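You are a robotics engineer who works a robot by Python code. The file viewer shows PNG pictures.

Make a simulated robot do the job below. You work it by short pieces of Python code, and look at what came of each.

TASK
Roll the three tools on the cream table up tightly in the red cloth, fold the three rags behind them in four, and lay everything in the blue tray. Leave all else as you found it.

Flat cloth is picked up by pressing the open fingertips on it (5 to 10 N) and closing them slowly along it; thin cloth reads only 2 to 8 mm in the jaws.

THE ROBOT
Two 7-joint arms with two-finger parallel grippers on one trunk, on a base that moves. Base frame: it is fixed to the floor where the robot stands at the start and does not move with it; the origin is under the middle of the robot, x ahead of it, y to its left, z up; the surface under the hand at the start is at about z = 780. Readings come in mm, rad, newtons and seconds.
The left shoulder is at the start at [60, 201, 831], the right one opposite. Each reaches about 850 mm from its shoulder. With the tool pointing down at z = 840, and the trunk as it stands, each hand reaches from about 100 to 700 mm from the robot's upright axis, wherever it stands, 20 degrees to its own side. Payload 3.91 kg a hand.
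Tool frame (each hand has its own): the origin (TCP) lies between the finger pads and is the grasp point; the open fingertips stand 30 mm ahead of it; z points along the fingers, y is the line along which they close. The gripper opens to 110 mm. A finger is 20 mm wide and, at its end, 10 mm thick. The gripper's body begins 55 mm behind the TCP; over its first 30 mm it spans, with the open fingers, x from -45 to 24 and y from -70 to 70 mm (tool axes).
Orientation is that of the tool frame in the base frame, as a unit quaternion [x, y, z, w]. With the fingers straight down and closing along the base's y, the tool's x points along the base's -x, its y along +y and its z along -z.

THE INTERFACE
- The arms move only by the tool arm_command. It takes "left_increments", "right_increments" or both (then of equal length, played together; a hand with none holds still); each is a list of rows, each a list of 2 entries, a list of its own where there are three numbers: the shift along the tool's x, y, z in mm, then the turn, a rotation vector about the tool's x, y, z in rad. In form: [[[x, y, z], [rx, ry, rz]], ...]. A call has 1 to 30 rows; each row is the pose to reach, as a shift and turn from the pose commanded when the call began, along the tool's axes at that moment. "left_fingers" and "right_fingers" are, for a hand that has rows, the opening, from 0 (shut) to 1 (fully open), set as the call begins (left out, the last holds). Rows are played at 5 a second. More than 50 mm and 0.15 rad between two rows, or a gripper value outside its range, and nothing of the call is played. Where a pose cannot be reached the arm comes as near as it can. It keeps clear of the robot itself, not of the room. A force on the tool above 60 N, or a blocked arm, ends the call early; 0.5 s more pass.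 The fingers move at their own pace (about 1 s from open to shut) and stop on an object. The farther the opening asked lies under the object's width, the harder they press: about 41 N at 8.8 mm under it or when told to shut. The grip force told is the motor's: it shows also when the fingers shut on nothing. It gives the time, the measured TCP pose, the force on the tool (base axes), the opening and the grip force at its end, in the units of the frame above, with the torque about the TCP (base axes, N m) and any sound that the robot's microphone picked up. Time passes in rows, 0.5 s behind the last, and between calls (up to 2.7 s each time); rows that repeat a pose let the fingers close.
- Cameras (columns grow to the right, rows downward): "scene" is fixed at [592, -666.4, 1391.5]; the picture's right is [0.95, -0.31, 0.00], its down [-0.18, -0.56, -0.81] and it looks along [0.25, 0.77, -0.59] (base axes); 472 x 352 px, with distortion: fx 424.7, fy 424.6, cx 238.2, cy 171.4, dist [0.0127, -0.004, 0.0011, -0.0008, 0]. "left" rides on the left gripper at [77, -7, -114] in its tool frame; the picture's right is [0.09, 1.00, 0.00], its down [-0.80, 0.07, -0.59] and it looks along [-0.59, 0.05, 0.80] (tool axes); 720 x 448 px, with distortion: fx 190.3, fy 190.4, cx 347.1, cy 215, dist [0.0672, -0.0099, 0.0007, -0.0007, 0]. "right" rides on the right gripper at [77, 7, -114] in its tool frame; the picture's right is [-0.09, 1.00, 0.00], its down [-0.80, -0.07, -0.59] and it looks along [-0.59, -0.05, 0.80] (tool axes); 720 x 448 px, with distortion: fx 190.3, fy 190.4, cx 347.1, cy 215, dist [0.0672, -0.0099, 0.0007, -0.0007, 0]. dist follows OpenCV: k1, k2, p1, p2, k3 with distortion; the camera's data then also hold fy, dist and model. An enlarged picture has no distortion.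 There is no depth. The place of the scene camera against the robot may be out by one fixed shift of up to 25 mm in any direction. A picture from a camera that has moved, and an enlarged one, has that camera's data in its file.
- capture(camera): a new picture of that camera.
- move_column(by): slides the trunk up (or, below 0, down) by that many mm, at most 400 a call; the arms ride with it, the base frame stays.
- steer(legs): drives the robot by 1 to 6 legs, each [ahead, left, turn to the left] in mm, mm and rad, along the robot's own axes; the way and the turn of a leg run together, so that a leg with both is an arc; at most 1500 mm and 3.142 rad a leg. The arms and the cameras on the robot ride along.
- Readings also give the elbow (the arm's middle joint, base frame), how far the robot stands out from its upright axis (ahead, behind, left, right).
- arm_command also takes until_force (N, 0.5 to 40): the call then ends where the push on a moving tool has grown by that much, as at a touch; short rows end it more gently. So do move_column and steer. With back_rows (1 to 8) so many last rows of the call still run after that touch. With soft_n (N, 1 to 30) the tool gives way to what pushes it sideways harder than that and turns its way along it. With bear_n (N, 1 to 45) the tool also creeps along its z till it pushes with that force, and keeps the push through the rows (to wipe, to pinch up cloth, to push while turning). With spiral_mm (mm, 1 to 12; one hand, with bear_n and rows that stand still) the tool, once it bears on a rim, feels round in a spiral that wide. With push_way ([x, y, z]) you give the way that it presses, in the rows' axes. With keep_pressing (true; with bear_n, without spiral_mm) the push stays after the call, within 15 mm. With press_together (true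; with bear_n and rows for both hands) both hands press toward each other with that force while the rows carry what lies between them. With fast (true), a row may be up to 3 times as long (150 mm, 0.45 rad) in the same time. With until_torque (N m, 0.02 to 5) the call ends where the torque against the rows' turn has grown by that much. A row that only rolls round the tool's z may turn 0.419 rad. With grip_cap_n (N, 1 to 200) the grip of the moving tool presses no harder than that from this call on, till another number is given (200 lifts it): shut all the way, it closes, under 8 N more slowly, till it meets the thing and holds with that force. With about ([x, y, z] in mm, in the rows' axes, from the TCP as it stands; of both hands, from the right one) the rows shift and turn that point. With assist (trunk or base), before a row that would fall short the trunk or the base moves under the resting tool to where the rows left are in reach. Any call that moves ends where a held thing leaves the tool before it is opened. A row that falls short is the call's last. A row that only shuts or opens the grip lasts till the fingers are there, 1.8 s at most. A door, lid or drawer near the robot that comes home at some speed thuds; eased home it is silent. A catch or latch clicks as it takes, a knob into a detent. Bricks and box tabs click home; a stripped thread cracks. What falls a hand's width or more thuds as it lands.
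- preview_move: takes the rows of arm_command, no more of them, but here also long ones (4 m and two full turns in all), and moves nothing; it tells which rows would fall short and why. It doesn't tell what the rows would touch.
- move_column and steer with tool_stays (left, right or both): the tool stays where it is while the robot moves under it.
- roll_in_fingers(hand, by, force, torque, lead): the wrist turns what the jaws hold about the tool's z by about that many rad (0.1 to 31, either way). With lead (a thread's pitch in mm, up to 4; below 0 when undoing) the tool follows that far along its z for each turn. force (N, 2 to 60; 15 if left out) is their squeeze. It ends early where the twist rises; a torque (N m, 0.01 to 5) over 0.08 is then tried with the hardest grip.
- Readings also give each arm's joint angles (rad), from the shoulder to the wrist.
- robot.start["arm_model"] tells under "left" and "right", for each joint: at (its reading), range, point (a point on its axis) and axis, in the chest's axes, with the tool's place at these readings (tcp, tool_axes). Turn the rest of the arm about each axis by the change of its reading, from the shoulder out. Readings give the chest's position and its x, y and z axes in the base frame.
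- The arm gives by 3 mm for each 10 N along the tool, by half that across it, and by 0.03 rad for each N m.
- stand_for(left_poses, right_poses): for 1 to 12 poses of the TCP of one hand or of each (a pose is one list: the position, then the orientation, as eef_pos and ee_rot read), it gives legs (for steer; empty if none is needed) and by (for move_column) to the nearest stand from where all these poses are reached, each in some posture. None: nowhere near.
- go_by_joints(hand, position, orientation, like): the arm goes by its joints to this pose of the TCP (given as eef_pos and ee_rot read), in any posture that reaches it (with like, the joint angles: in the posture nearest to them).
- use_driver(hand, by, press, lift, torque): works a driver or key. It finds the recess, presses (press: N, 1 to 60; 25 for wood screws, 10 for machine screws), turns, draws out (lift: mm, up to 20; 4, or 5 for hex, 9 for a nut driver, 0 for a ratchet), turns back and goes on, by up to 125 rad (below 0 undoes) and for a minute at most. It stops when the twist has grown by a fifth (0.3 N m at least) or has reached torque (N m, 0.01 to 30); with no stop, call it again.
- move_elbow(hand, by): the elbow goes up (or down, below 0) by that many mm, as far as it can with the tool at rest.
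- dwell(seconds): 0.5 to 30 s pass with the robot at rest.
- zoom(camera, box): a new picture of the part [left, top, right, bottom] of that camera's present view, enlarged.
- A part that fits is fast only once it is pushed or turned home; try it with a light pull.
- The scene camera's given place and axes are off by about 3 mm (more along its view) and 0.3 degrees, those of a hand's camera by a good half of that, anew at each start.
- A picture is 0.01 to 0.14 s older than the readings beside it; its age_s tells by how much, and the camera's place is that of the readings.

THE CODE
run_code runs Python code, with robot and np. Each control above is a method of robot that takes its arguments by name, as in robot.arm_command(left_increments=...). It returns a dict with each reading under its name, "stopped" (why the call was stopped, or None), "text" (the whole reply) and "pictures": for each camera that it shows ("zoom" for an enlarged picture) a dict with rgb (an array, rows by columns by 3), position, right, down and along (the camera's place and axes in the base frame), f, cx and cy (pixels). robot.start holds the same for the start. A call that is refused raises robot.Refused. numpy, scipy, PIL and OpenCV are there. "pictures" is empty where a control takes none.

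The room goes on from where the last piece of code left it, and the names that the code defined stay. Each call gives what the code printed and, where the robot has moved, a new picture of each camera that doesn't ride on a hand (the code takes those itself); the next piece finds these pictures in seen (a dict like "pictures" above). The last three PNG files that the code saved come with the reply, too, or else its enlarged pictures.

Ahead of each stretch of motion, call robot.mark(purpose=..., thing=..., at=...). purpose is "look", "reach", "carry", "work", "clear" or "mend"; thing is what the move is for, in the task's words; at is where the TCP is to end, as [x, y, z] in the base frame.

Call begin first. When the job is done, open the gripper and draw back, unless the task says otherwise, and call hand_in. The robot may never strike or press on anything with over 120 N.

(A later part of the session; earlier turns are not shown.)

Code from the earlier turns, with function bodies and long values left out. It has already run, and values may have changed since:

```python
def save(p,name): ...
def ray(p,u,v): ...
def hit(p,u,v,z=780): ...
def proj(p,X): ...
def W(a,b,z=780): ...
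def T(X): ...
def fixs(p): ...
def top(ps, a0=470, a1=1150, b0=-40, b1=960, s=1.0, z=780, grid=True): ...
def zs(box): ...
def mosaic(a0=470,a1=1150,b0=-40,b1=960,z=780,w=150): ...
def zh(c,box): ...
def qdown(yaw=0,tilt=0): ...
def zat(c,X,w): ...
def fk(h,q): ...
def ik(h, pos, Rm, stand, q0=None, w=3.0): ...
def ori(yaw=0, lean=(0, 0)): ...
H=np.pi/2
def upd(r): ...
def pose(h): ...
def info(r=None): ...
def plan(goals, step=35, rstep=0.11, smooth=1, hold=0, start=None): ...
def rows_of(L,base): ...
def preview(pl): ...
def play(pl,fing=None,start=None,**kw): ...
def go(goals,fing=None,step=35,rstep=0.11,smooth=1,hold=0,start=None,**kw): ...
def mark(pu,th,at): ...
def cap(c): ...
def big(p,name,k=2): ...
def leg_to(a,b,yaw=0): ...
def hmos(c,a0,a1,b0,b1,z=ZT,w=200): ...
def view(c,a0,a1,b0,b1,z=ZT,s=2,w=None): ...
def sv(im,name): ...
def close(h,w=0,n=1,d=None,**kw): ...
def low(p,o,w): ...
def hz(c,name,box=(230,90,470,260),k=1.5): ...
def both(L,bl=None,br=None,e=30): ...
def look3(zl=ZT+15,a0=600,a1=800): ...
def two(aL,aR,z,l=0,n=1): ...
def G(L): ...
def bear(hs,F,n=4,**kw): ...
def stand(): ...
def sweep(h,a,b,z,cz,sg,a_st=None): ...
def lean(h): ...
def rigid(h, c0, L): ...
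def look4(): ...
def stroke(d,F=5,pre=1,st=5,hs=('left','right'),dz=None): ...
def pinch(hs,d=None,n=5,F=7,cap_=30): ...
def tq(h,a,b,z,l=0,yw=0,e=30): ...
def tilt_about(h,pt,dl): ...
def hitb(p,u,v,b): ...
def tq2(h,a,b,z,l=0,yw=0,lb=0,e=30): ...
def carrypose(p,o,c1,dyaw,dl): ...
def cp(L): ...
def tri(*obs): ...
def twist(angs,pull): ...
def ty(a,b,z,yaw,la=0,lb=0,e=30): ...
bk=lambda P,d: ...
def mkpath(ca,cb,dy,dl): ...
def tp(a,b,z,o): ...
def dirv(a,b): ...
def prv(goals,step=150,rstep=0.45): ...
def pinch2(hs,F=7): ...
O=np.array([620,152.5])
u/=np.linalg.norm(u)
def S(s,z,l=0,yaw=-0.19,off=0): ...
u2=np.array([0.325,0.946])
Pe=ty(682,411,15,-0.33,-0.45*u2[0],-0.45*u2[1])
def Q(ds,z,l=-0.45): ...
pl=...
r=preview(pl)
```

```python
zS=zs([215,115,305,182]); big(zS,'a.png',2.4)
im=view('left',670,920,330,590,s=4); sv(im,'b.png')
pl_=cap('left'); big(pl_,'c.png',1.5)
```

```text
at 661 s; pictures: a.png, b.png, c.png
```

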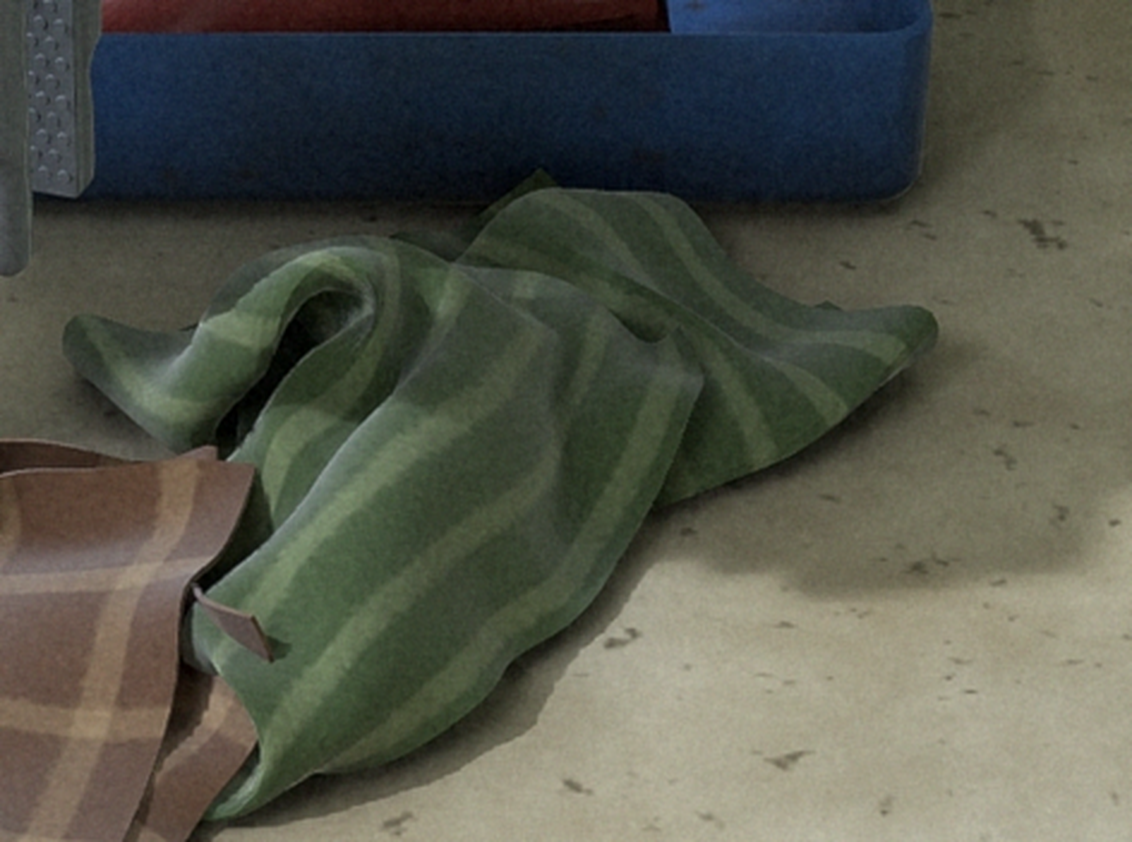

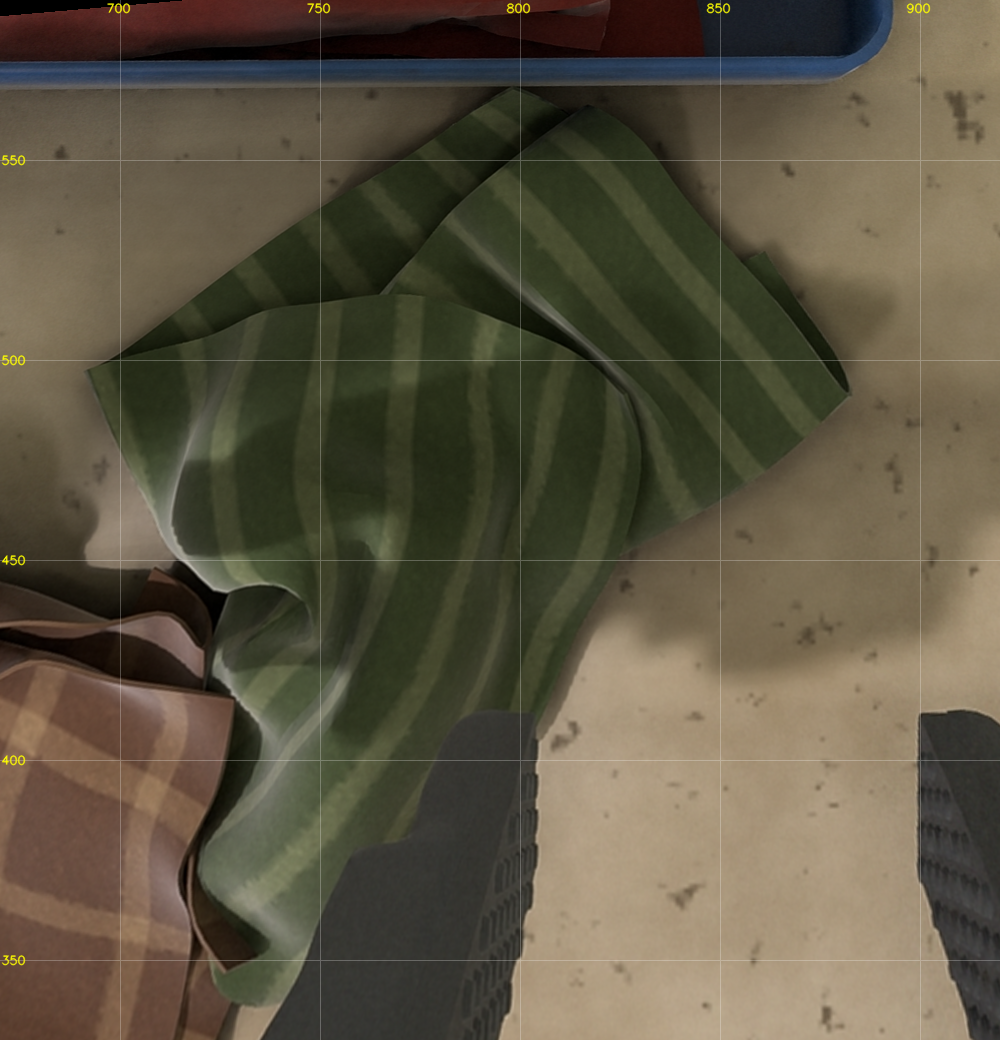

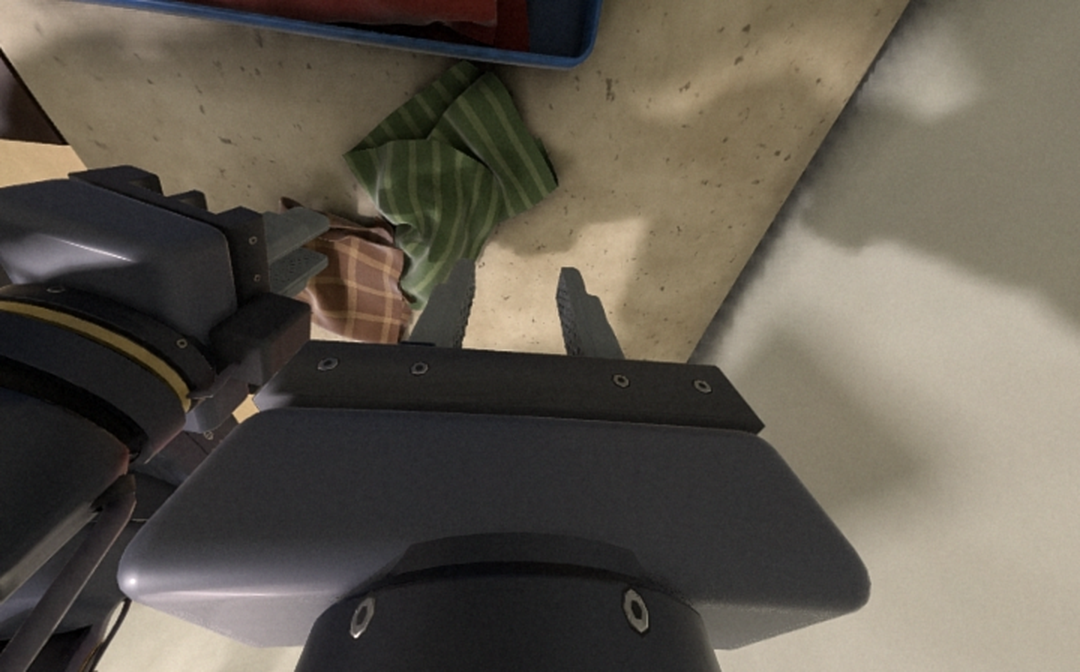

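```python
zS=zs([250,128,290,158]); big(zS,'a.png',2.2)
pl_=cap('left'); uv=proj(pl_,W(825,485,800)); print(uv)
zL=zh('left',[uv[0]-45,uv[1]-35,uv[0]+45,uv[1]+35]); big(zL,'b.png',1.5)
pr_=cap('right'); big(pr_,'c.png',1.4); print(proj(pr_,W(825,485,810)))
```

```text
[329.81393391 128.42448884]
[411.68139933 242.99718928]
at 661 s; pictures: a.png, b.png, c.png
```

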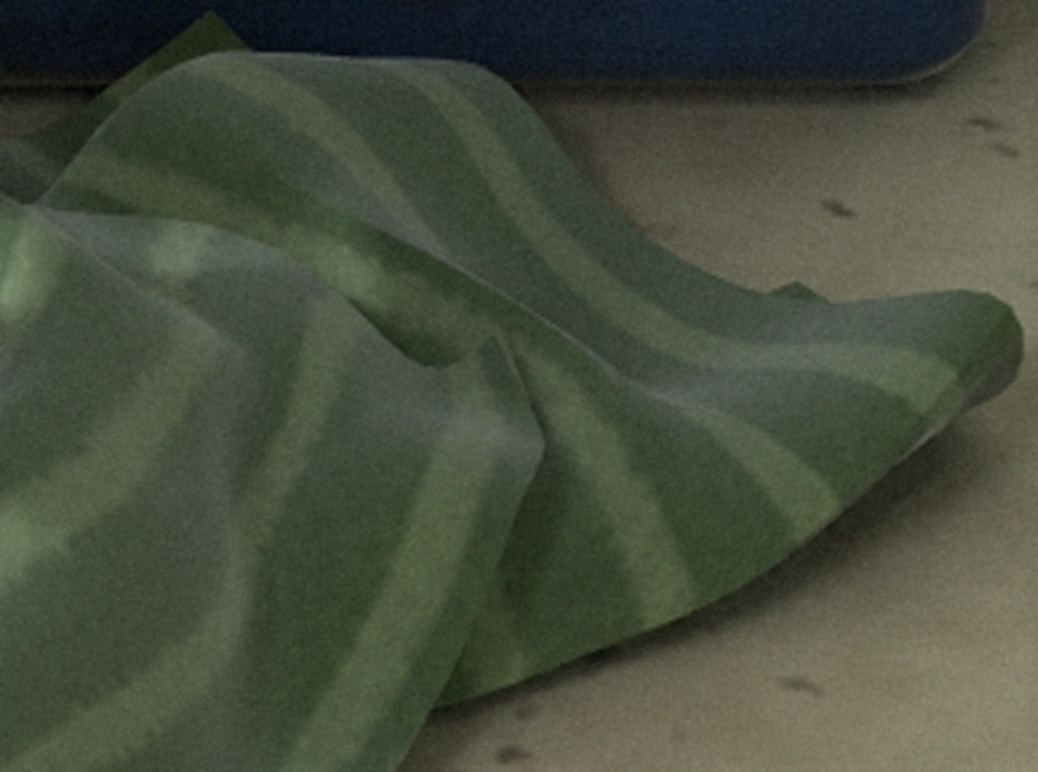

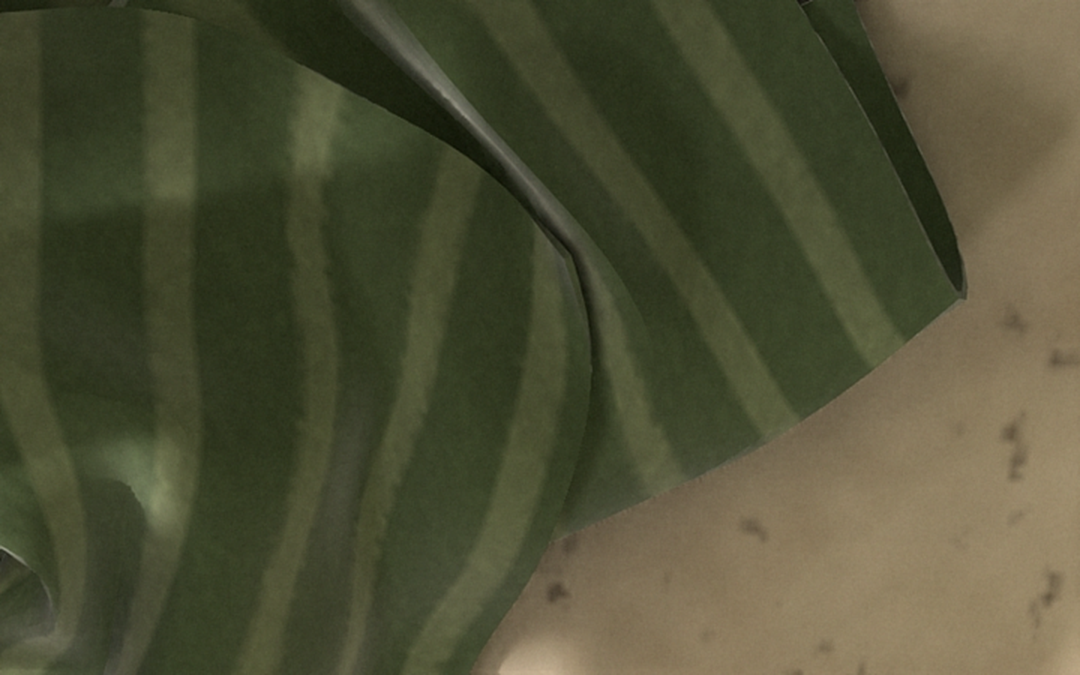

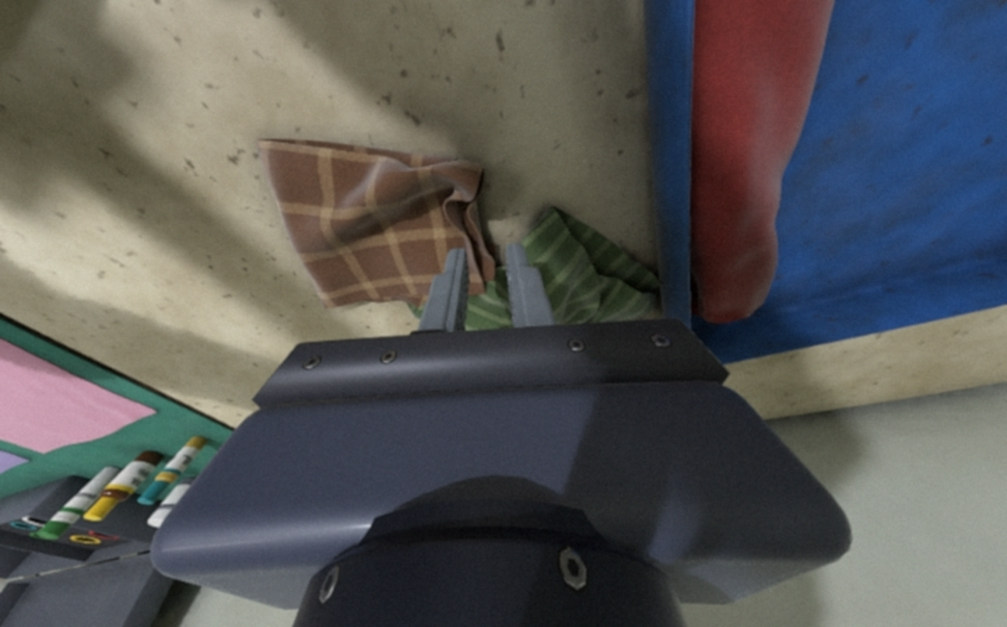

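```python
k1,k2=2.2,1.5
for nm,(a_,b_) in {'G4':((498,338),(568,260)),'side20':((545,452),(591,370)),'side_cross':((430,708),(553,541)),'far stripe2':((335,290),(466,160)),'far stripe3':((205,228),(325,75)),'B':((1015,325),(962,295)),'ridge':((560,335),(560,220)),'fold s1':((820,532),(785,428)),'fold s2':((670,618),(668,490))}.items():
    print(nm,tri((zS,a_[0]/k1,a_[1]/k1),(zL,b_[0]/k2,b_[1]/k2)))
```

```text
G4 (array([829.3, 493.8,  16.8]), array([2., 2.]))
side20 (array([833.1, 479.1,  12.3]), array([2.3, 2.3]))
side_cross (array([ 8.241e+02,  4.509e+02, -5.000e-01]), array([1.4, 1.4]))
far stripe2 (array([814.3, 504.5,  15.9]), array([0.9, 0.9]))
far stripe3 (array([799. , 512.6,  18.9]), array([3., 3.]))
B (array([882.4, 494.3,  17.6]), array([1.9, 1.9]))
ridge (array([831.9, 497.8,  15.1]), array([6.1, 6.1]))
fold s1 (array([861.1, 472.3,   6.8]), array([2., 2.]))
fold s2 (array([845. , 461.1,   3.8]), array([2.3, 2.3]))
at 661 s; pictures: none, as the robot has not moved
```

```python
yw=-0.31
def G(z,l=0.1): return ty(815,476,z,H+yw,l*0.5,l)
for l in (0.08,0.14,0.2):
    pl=plan({'left':[tq('left',850,570,170,0),tq('left',830,660,170,0,0,-0.0)],'right':[ty(745,450,100,0.5),G(60,l)]},step=34,rstep=0.14)
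    pl2=plan({'left':[tq('left',830,660,170,0)],'right':[G(8,l)]},step=20,start={h:v[-1] for h,v in pl.items()})
    r=preview({h:pl[h]+pl2[h] for h in pl})
    if 'every row' in r['text']: break
print(l)
if 'every row' in r['text']:
    mark('reach','corner of the green rag',G(8,l)[0])
    play(pl,fing={'right':46}); info()
    im=view('right',740,900,400,540,s=6); sv(im,'c.png')
```

```text
preview: every row is in reach
0.08
["left joints allow a turn about the tool's z of: [1.222, -5.236]", "right joints allow a turn about the tool's z of: [3.491, -2.618]", 'stops so far: 1']
t=664.7 stop=None
 left: [829.8 659.2 950.6] z[ 0.01  0.   -1.  ] x[0. 1. 0.] F[ 0.   0.6 -0.1] w=45.6 g=0.0 q=[ 0.32  0.85  0.19  0.89 -0.49  1.35 -1.8 ]
 right: [814.5 473.1 870.8] z[ 0.04  0.08 -1.  ] x[-0.3  -0.95 -0.09] F[-0.4 -0.6  0. ] w=46.2 g=0.0 q=[-0.63  1.5   0.1   0.47 -0.36  1.31 -0.39]
at 665 s; pictures: scene, c.png
```

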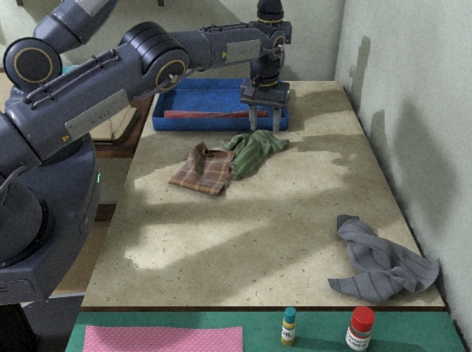

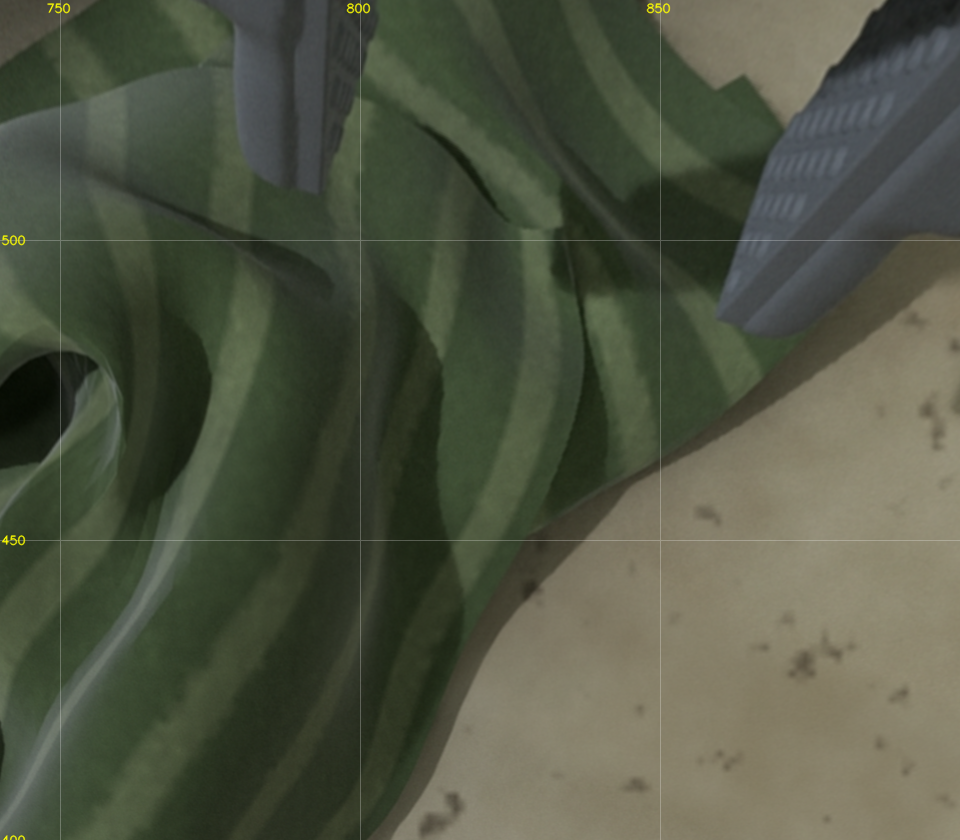

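```python
go({'right':[G(9,0.08)]},step=18); info()
close('right',0,n=5,grip_cap_n=25); info()
zS=zs([240,118,300,163]); big(zS,'a.png',2.2)
z=zh('right',[250,100,450,250]); big(z,'c.png',1.3)
```

```text
["right joints allow a turn about the tool's z of: [3.491, -2.618]", 'stops so far: 1']
t=666.1 stop=None
 left: [829.8 659.2 950.7] z[ 0.01  0.   -1.  ] x[0. 1. 0.] F[-0.1  0.4  0.1] w=45.6 g=0.1 q=[ 0.32  0.85  0.19  0.89 -0.49  1.35 -1.8 ]
 right: [814.4 473.8 819. ] z[ 0.04  0.08 -1.  ] x[-0.31 -0.95 -0.09] F[-0.4 -1.   0.3] w=46.2 g=0.0 q=[-0.61  1.58  0.09  0.47 -0.36  1.23 -0.39]
t=668.8 stop=None
 left: [829.9 659.2 950.7] z[ 0.01  0.   -1.  ] x[0. 1. 0.] F[-0.1  0.4  0.1] w=45.6 g=0.0 q=[ 0.32  0.85  0.19  0.89 -0.49  1.35 -1.8 ]
 right: [814.4 473.3 818.9] z[ 0.04  0.07 -1.  ] x[-0.3  -0.95 -0.08] F[-0.4 -0.7  0. ] w=3.4 g=26.1 q=[-0.61  1.58  0.09  0.46 -0.36  1.24 -0.39]
at 669 s; pictures: scene, a.png, c.png
```

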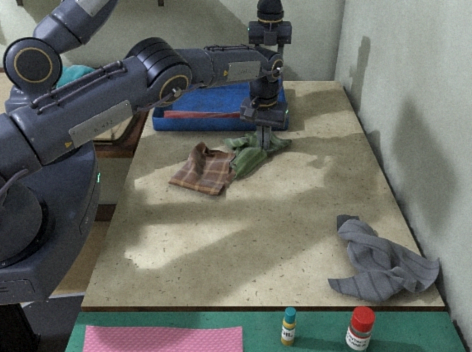

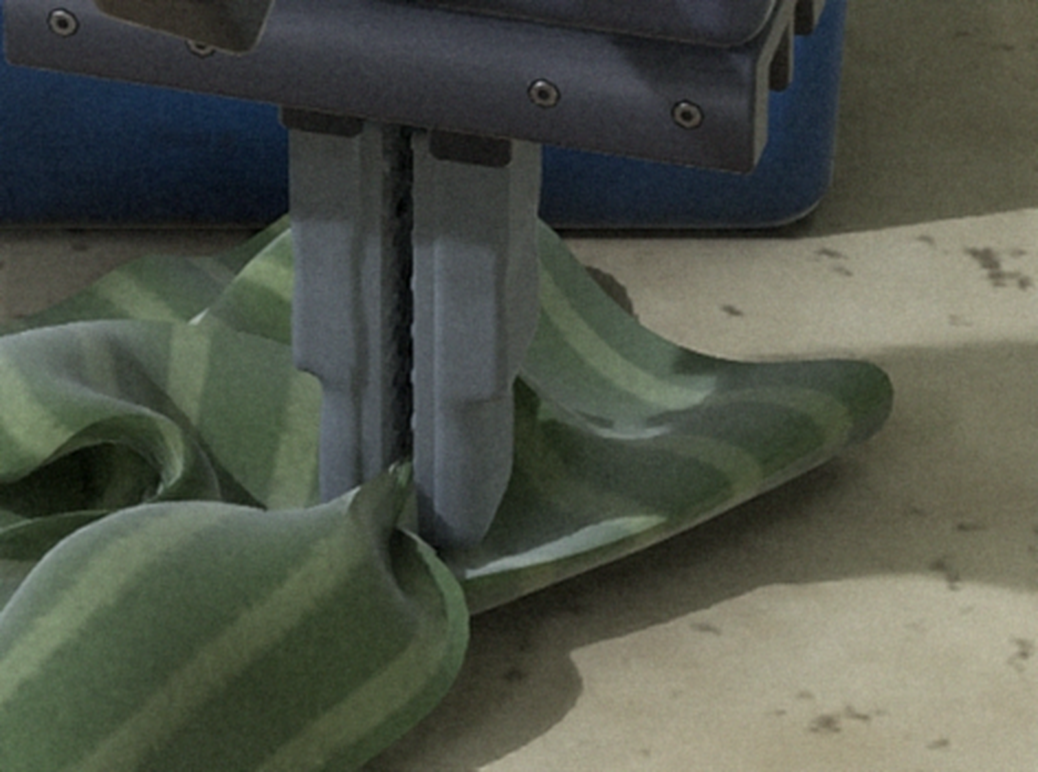

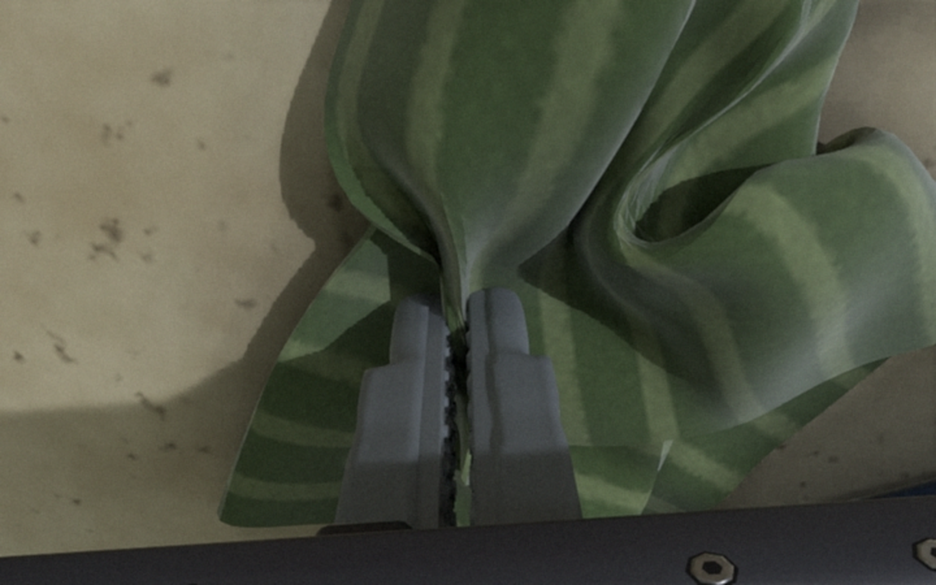

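```python
mark('work','green rag: open it out',ty(885,290,130,H-0.2)[0])
pl=plan({'right':[ty(818,465,50,H-0.31,0.04,0.08),ty(850,400,125,H-0.25,0.05,0.05),ty(880,320,150,H-0.2,0.05,0.0)]},step=24); r=preview(pl)
if 'every row' in r['text']:
    play(pl); info()
    zS=zs([160,100,340,234]); big(zS,'a.png',2.2)
    im=view('left',640,940,300,600,s=3); sv(im,'b.png')
    pr_=cap('right'); big(pr_,'c.png',1.4)
```

```text
preview: every row is in reach
["right joints allow a turn about the tool's z of: [4.014, -2.443]", 'stops so far: 1']
t=671.8 stop=None
 left: [829.9 659.2 950.7] z[ 0.01  0.   -1.  ] x[0. 1. 0.] F[-0.2  0.5 -0.1] w=45.6 g=0.1 q=[ 0.32  0.85  0.19  0.89 -0.49  1.35 -1.8 ]
 right: [878.  319.2 959.5] z[ 0.05  0.   -1.  ] x[-0.2  -0.98 -0.01] F[ 0.1 -0.3 -0.3] w=3.4 g=26.6 q=[-0.45  1.17  0.06  0.73 -0.4   1.38 -0.68]
at 672 s; pictures: scene, a.png, b.png, c.png
```

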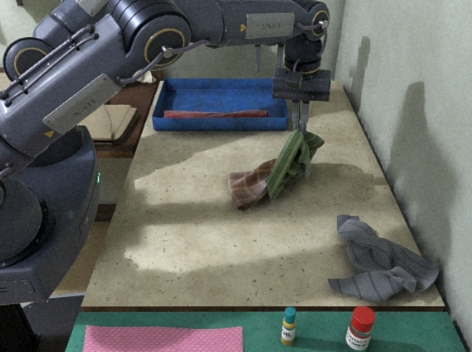

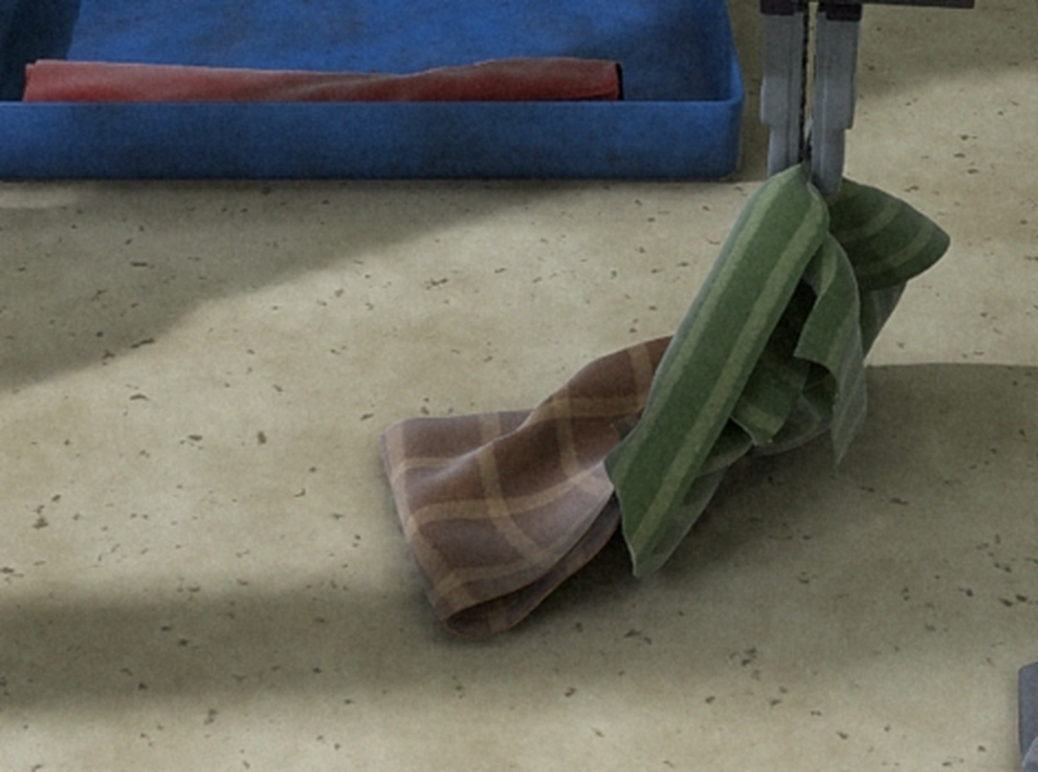

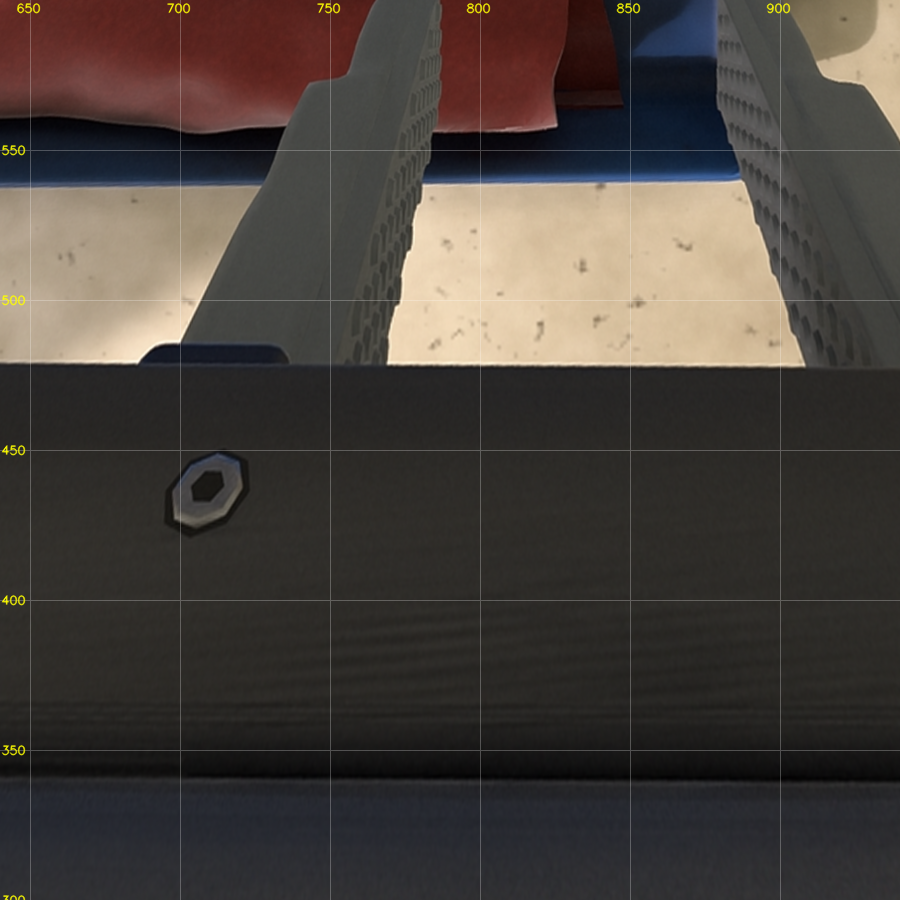

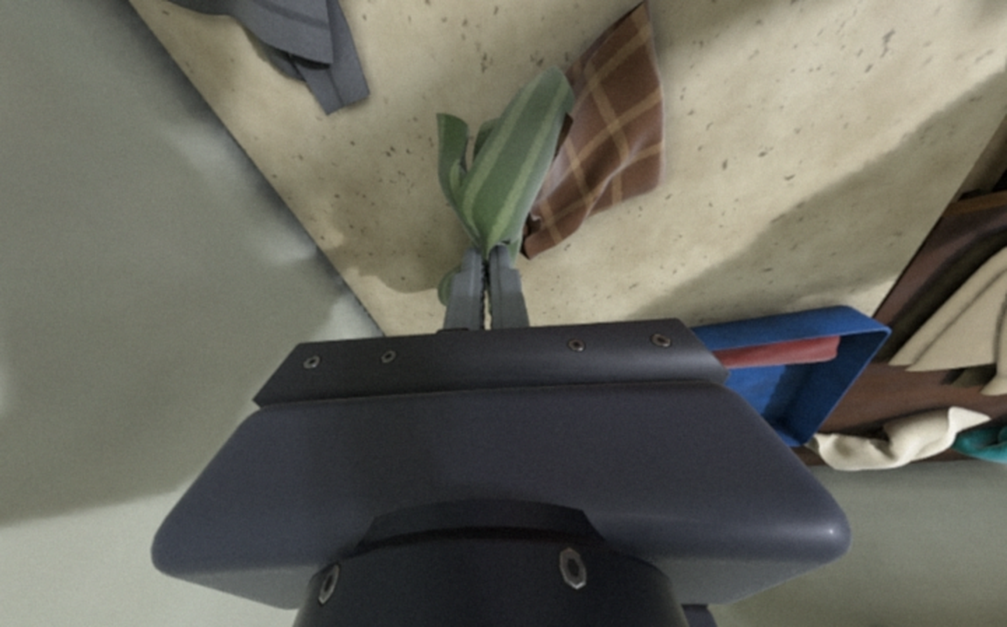

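```python
zS=zs([250,122,350,197]); big(zS,'a.png',2.4)
zS2=zs([262,150,322,205]); big(zS2,'b.png',2.4)
z=zh('right',[280,20,450,230]); big(z,'c.png',1.6)
```

```text
at 672 s; pictures: a.png, b.png, c.png
```

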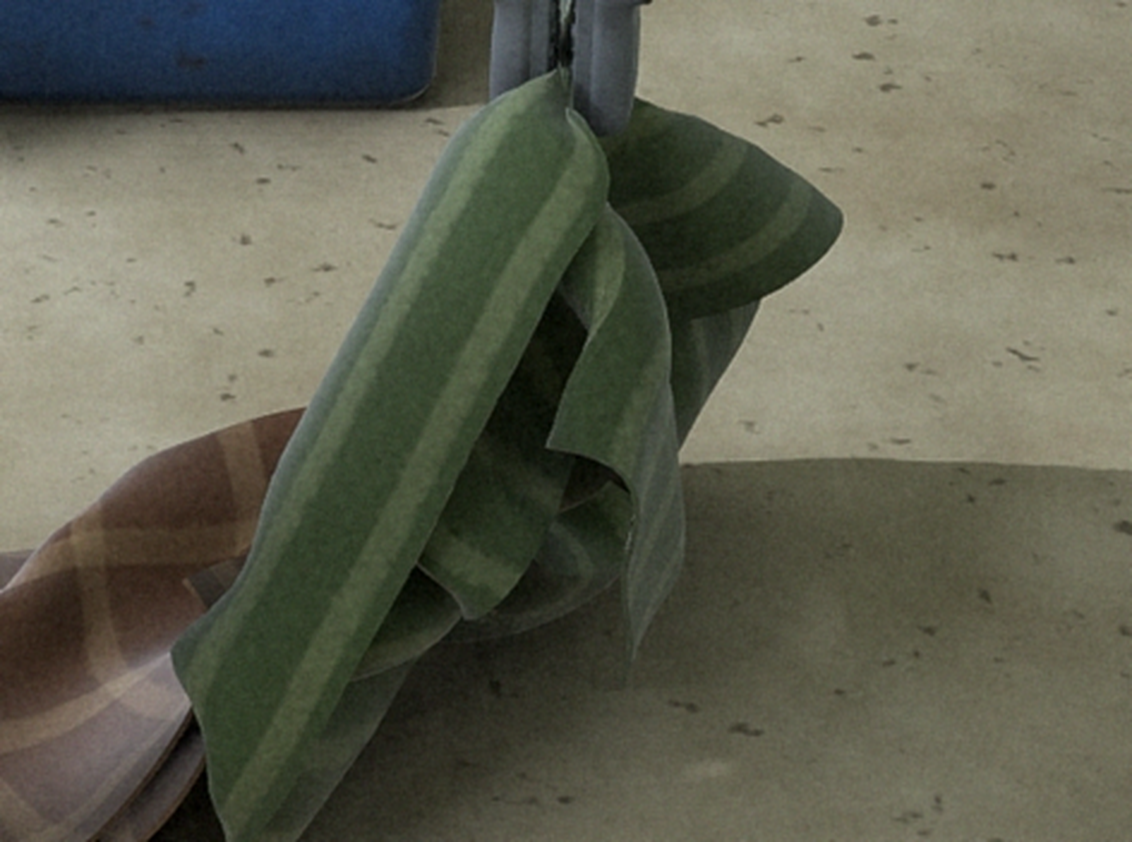

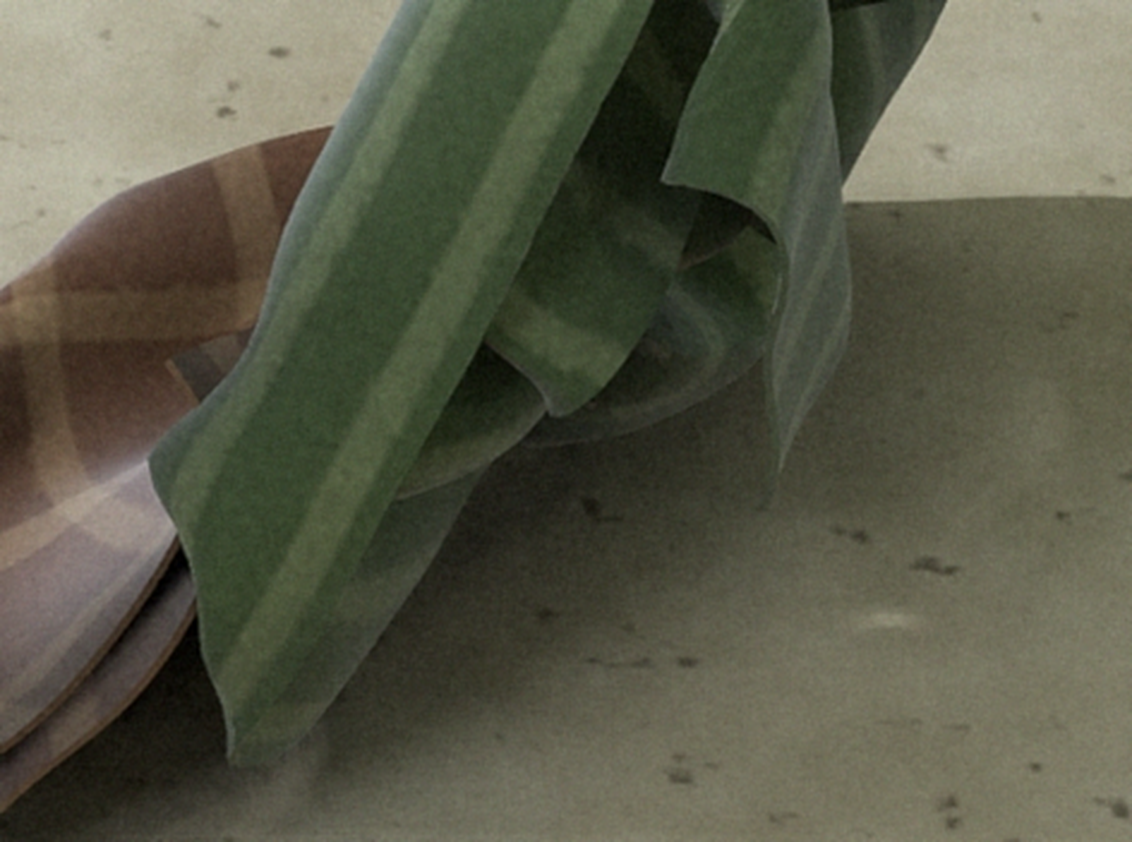

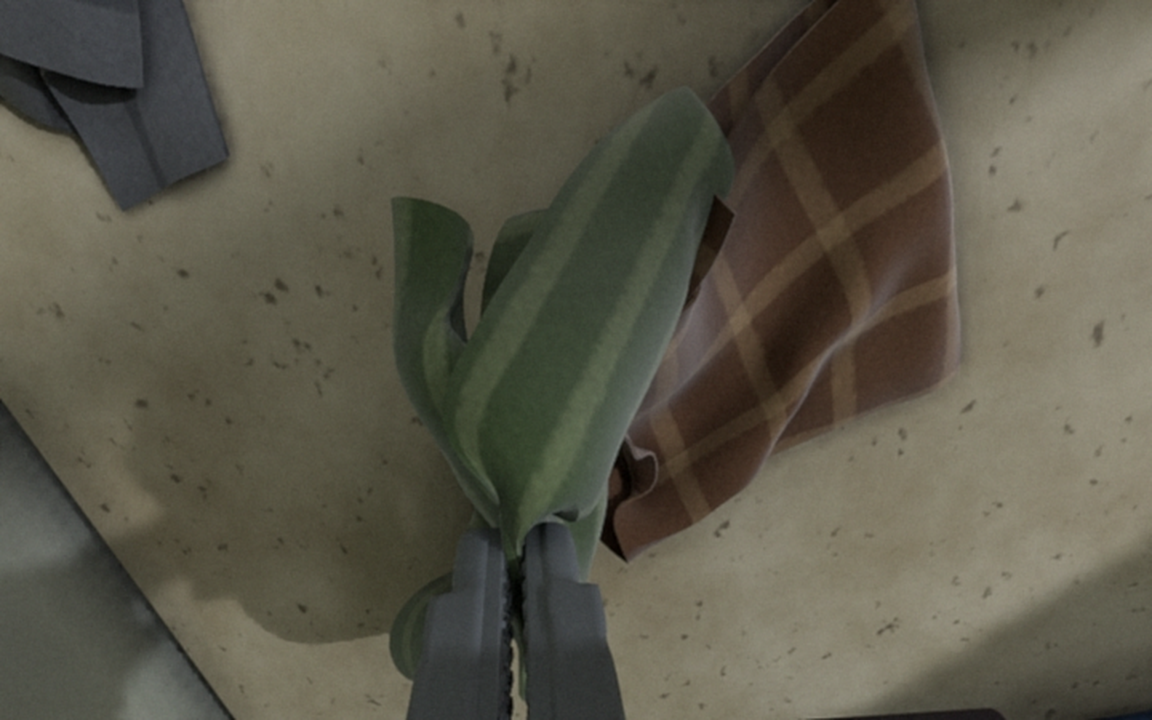

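```python
Pl=ty(900,500,120,-H+0.25,0.0,-0.55)
mark('reach','free corner of the green rag',Pl[0])
pl=plan({'left':[Pl]},step=32); r=preview(pl)
if 'every row' in r['text']:
    play(pl); info()
    pl_=cap('left'); big(pl_,'b.png',1.5); uv=proj(pl_,W(860,350,840)); print(uv)
    zL=zh('left',[uv[0]-100,uv[1]-70,uv[0]+100,uv[1]+60]); big(zL,'c.png',1.6)
```

```text
preview: every row is in reach
["left joints allow a turn about the tool's z of: [1.571, -4.712]", 'stops so far: 1']
t=674.3 stop=None
 left: [900.9 515.8 925.6] z[-0.   -0.52 -0.85] x[-0.25  0.83 -0.5 ] F[-0.1  0.6 -0.2] w=45.6 g=0.1 q=[ 0.26  1.18  0.36  0.49 -0.14  1.58 -1.53]
 right: [877.9 319.9 959.5] z[ 0.05  0.   -1.  ] x[-0.19 -0.98 -0.01] F[-0.2 -0.4 -0.6] w=3.4 g=26.3 q=[-0.45  1.17  0.06  0.73 -0.4   1.39 -0.68]
[304.2777383  191.42166163]
at 674 s; pictures: scene, b.png, c.png
```

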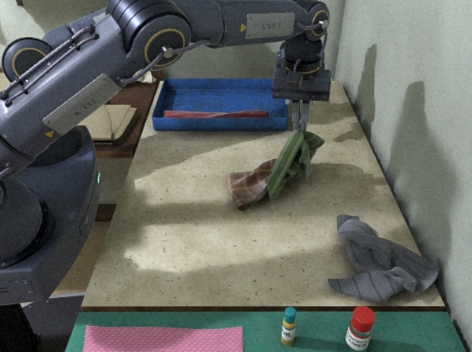

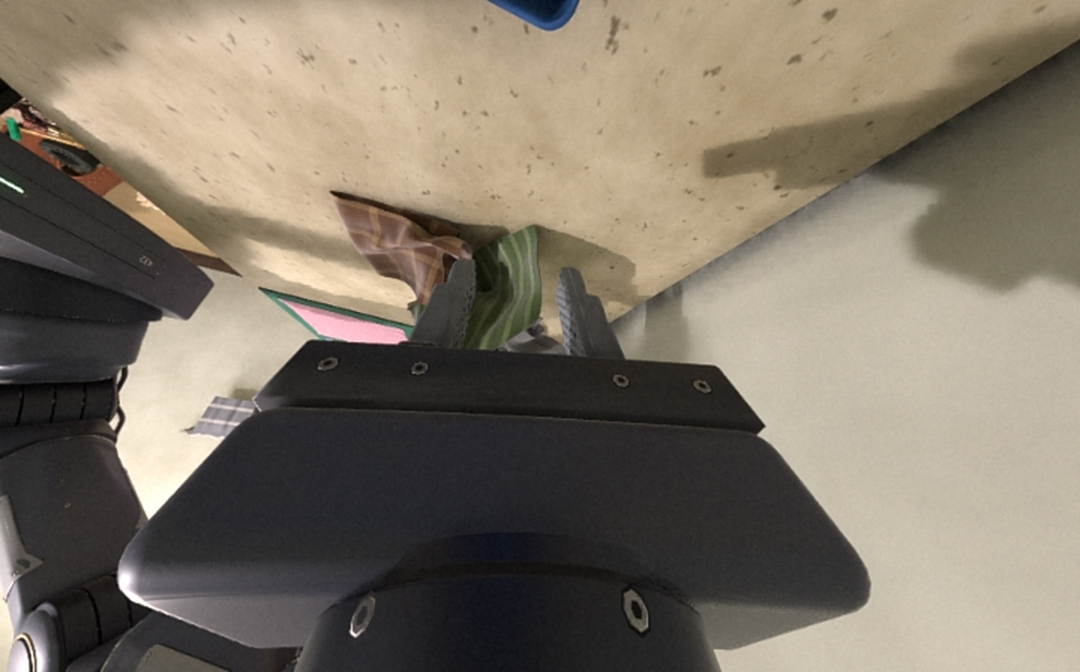

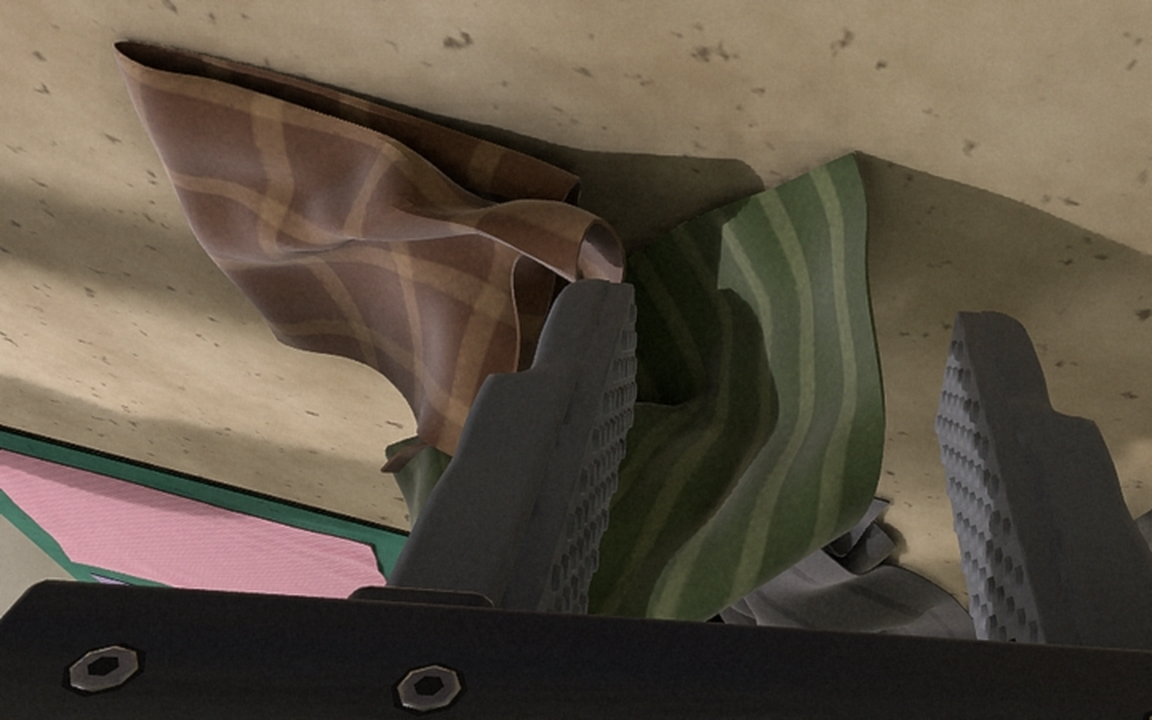

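```python
print(T(hit(zL,857/1.6,152/1.6)))
mark('work','green rag: lay it out',ty(905,205,10,H-0.2)[0])
pl=plan({'right':[ty(890,275,115,H-0.2,0.05,0.05),ty(900,230,55,H-0.2,0.03,0.05),ty(903,205,12,H-0.2,0.0,0.05)],'left':[ty(895,490,125,-H+0.15,0,-0.3),ty(885,475,125,-H+0.05,0,-0.1),ty(880,465,120,-H,0,0)]},step=24); r=preview(pl)
if 'every row' in r['text']:
    play(pl)
    mark('clear','green rag',ty(800,120,110,H-0.2)[0])
    R0=pose('right')
    go({'right':[bk(R0,2),bk(R0,10),bk(R0,60),ty(830,150,110,H-0.2,0.1,0)]},fing={'right':36},step=25,smooth=0); info()
    im=view('left',660,1000,180,520,s=3); sv(im,'b.png')
    zS=zs([210,140,350,244]); big(zS,'a.png',2.2)
    pr_=cap('right'); big(pr_,'c.png',1.4)
```

```text
[918.16566757 415.49526346 780.        ]
preview: every row is in reach
["left joints allow a turn about the tool's z of: [1.745, -4.887]", "right joints allow a turn about the tool's z of: [4.363, -2.269]", 'stops so far: 1']
["right joints allow a turn about the tool's z of: [4.712, -2.618]", 'stops so far: 1']
t=679.8 stop=None
 left: [880.  465.  929.2] z[-0. -0. -1.] x[-0.  1. -0.] F[ 0.2  0.5 -0.3] w=45.6 g=0.0 q=[-0.01  0.98  0.15  0.94 -0.49  1.3  -1.44]
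 right: [828.3 148.6 919.8] z[ 0.1  0.  -1. ] x[-0.19 -0.98 -0.02] F[ 0.4 -0.4  0.1] w=36.3 g=0.1 q=[-0.2   0.76  0.04  1.49 -0.5   0.94 -0.73]
at 680 s; pictures: scene, b.png, a.png, c.png
```

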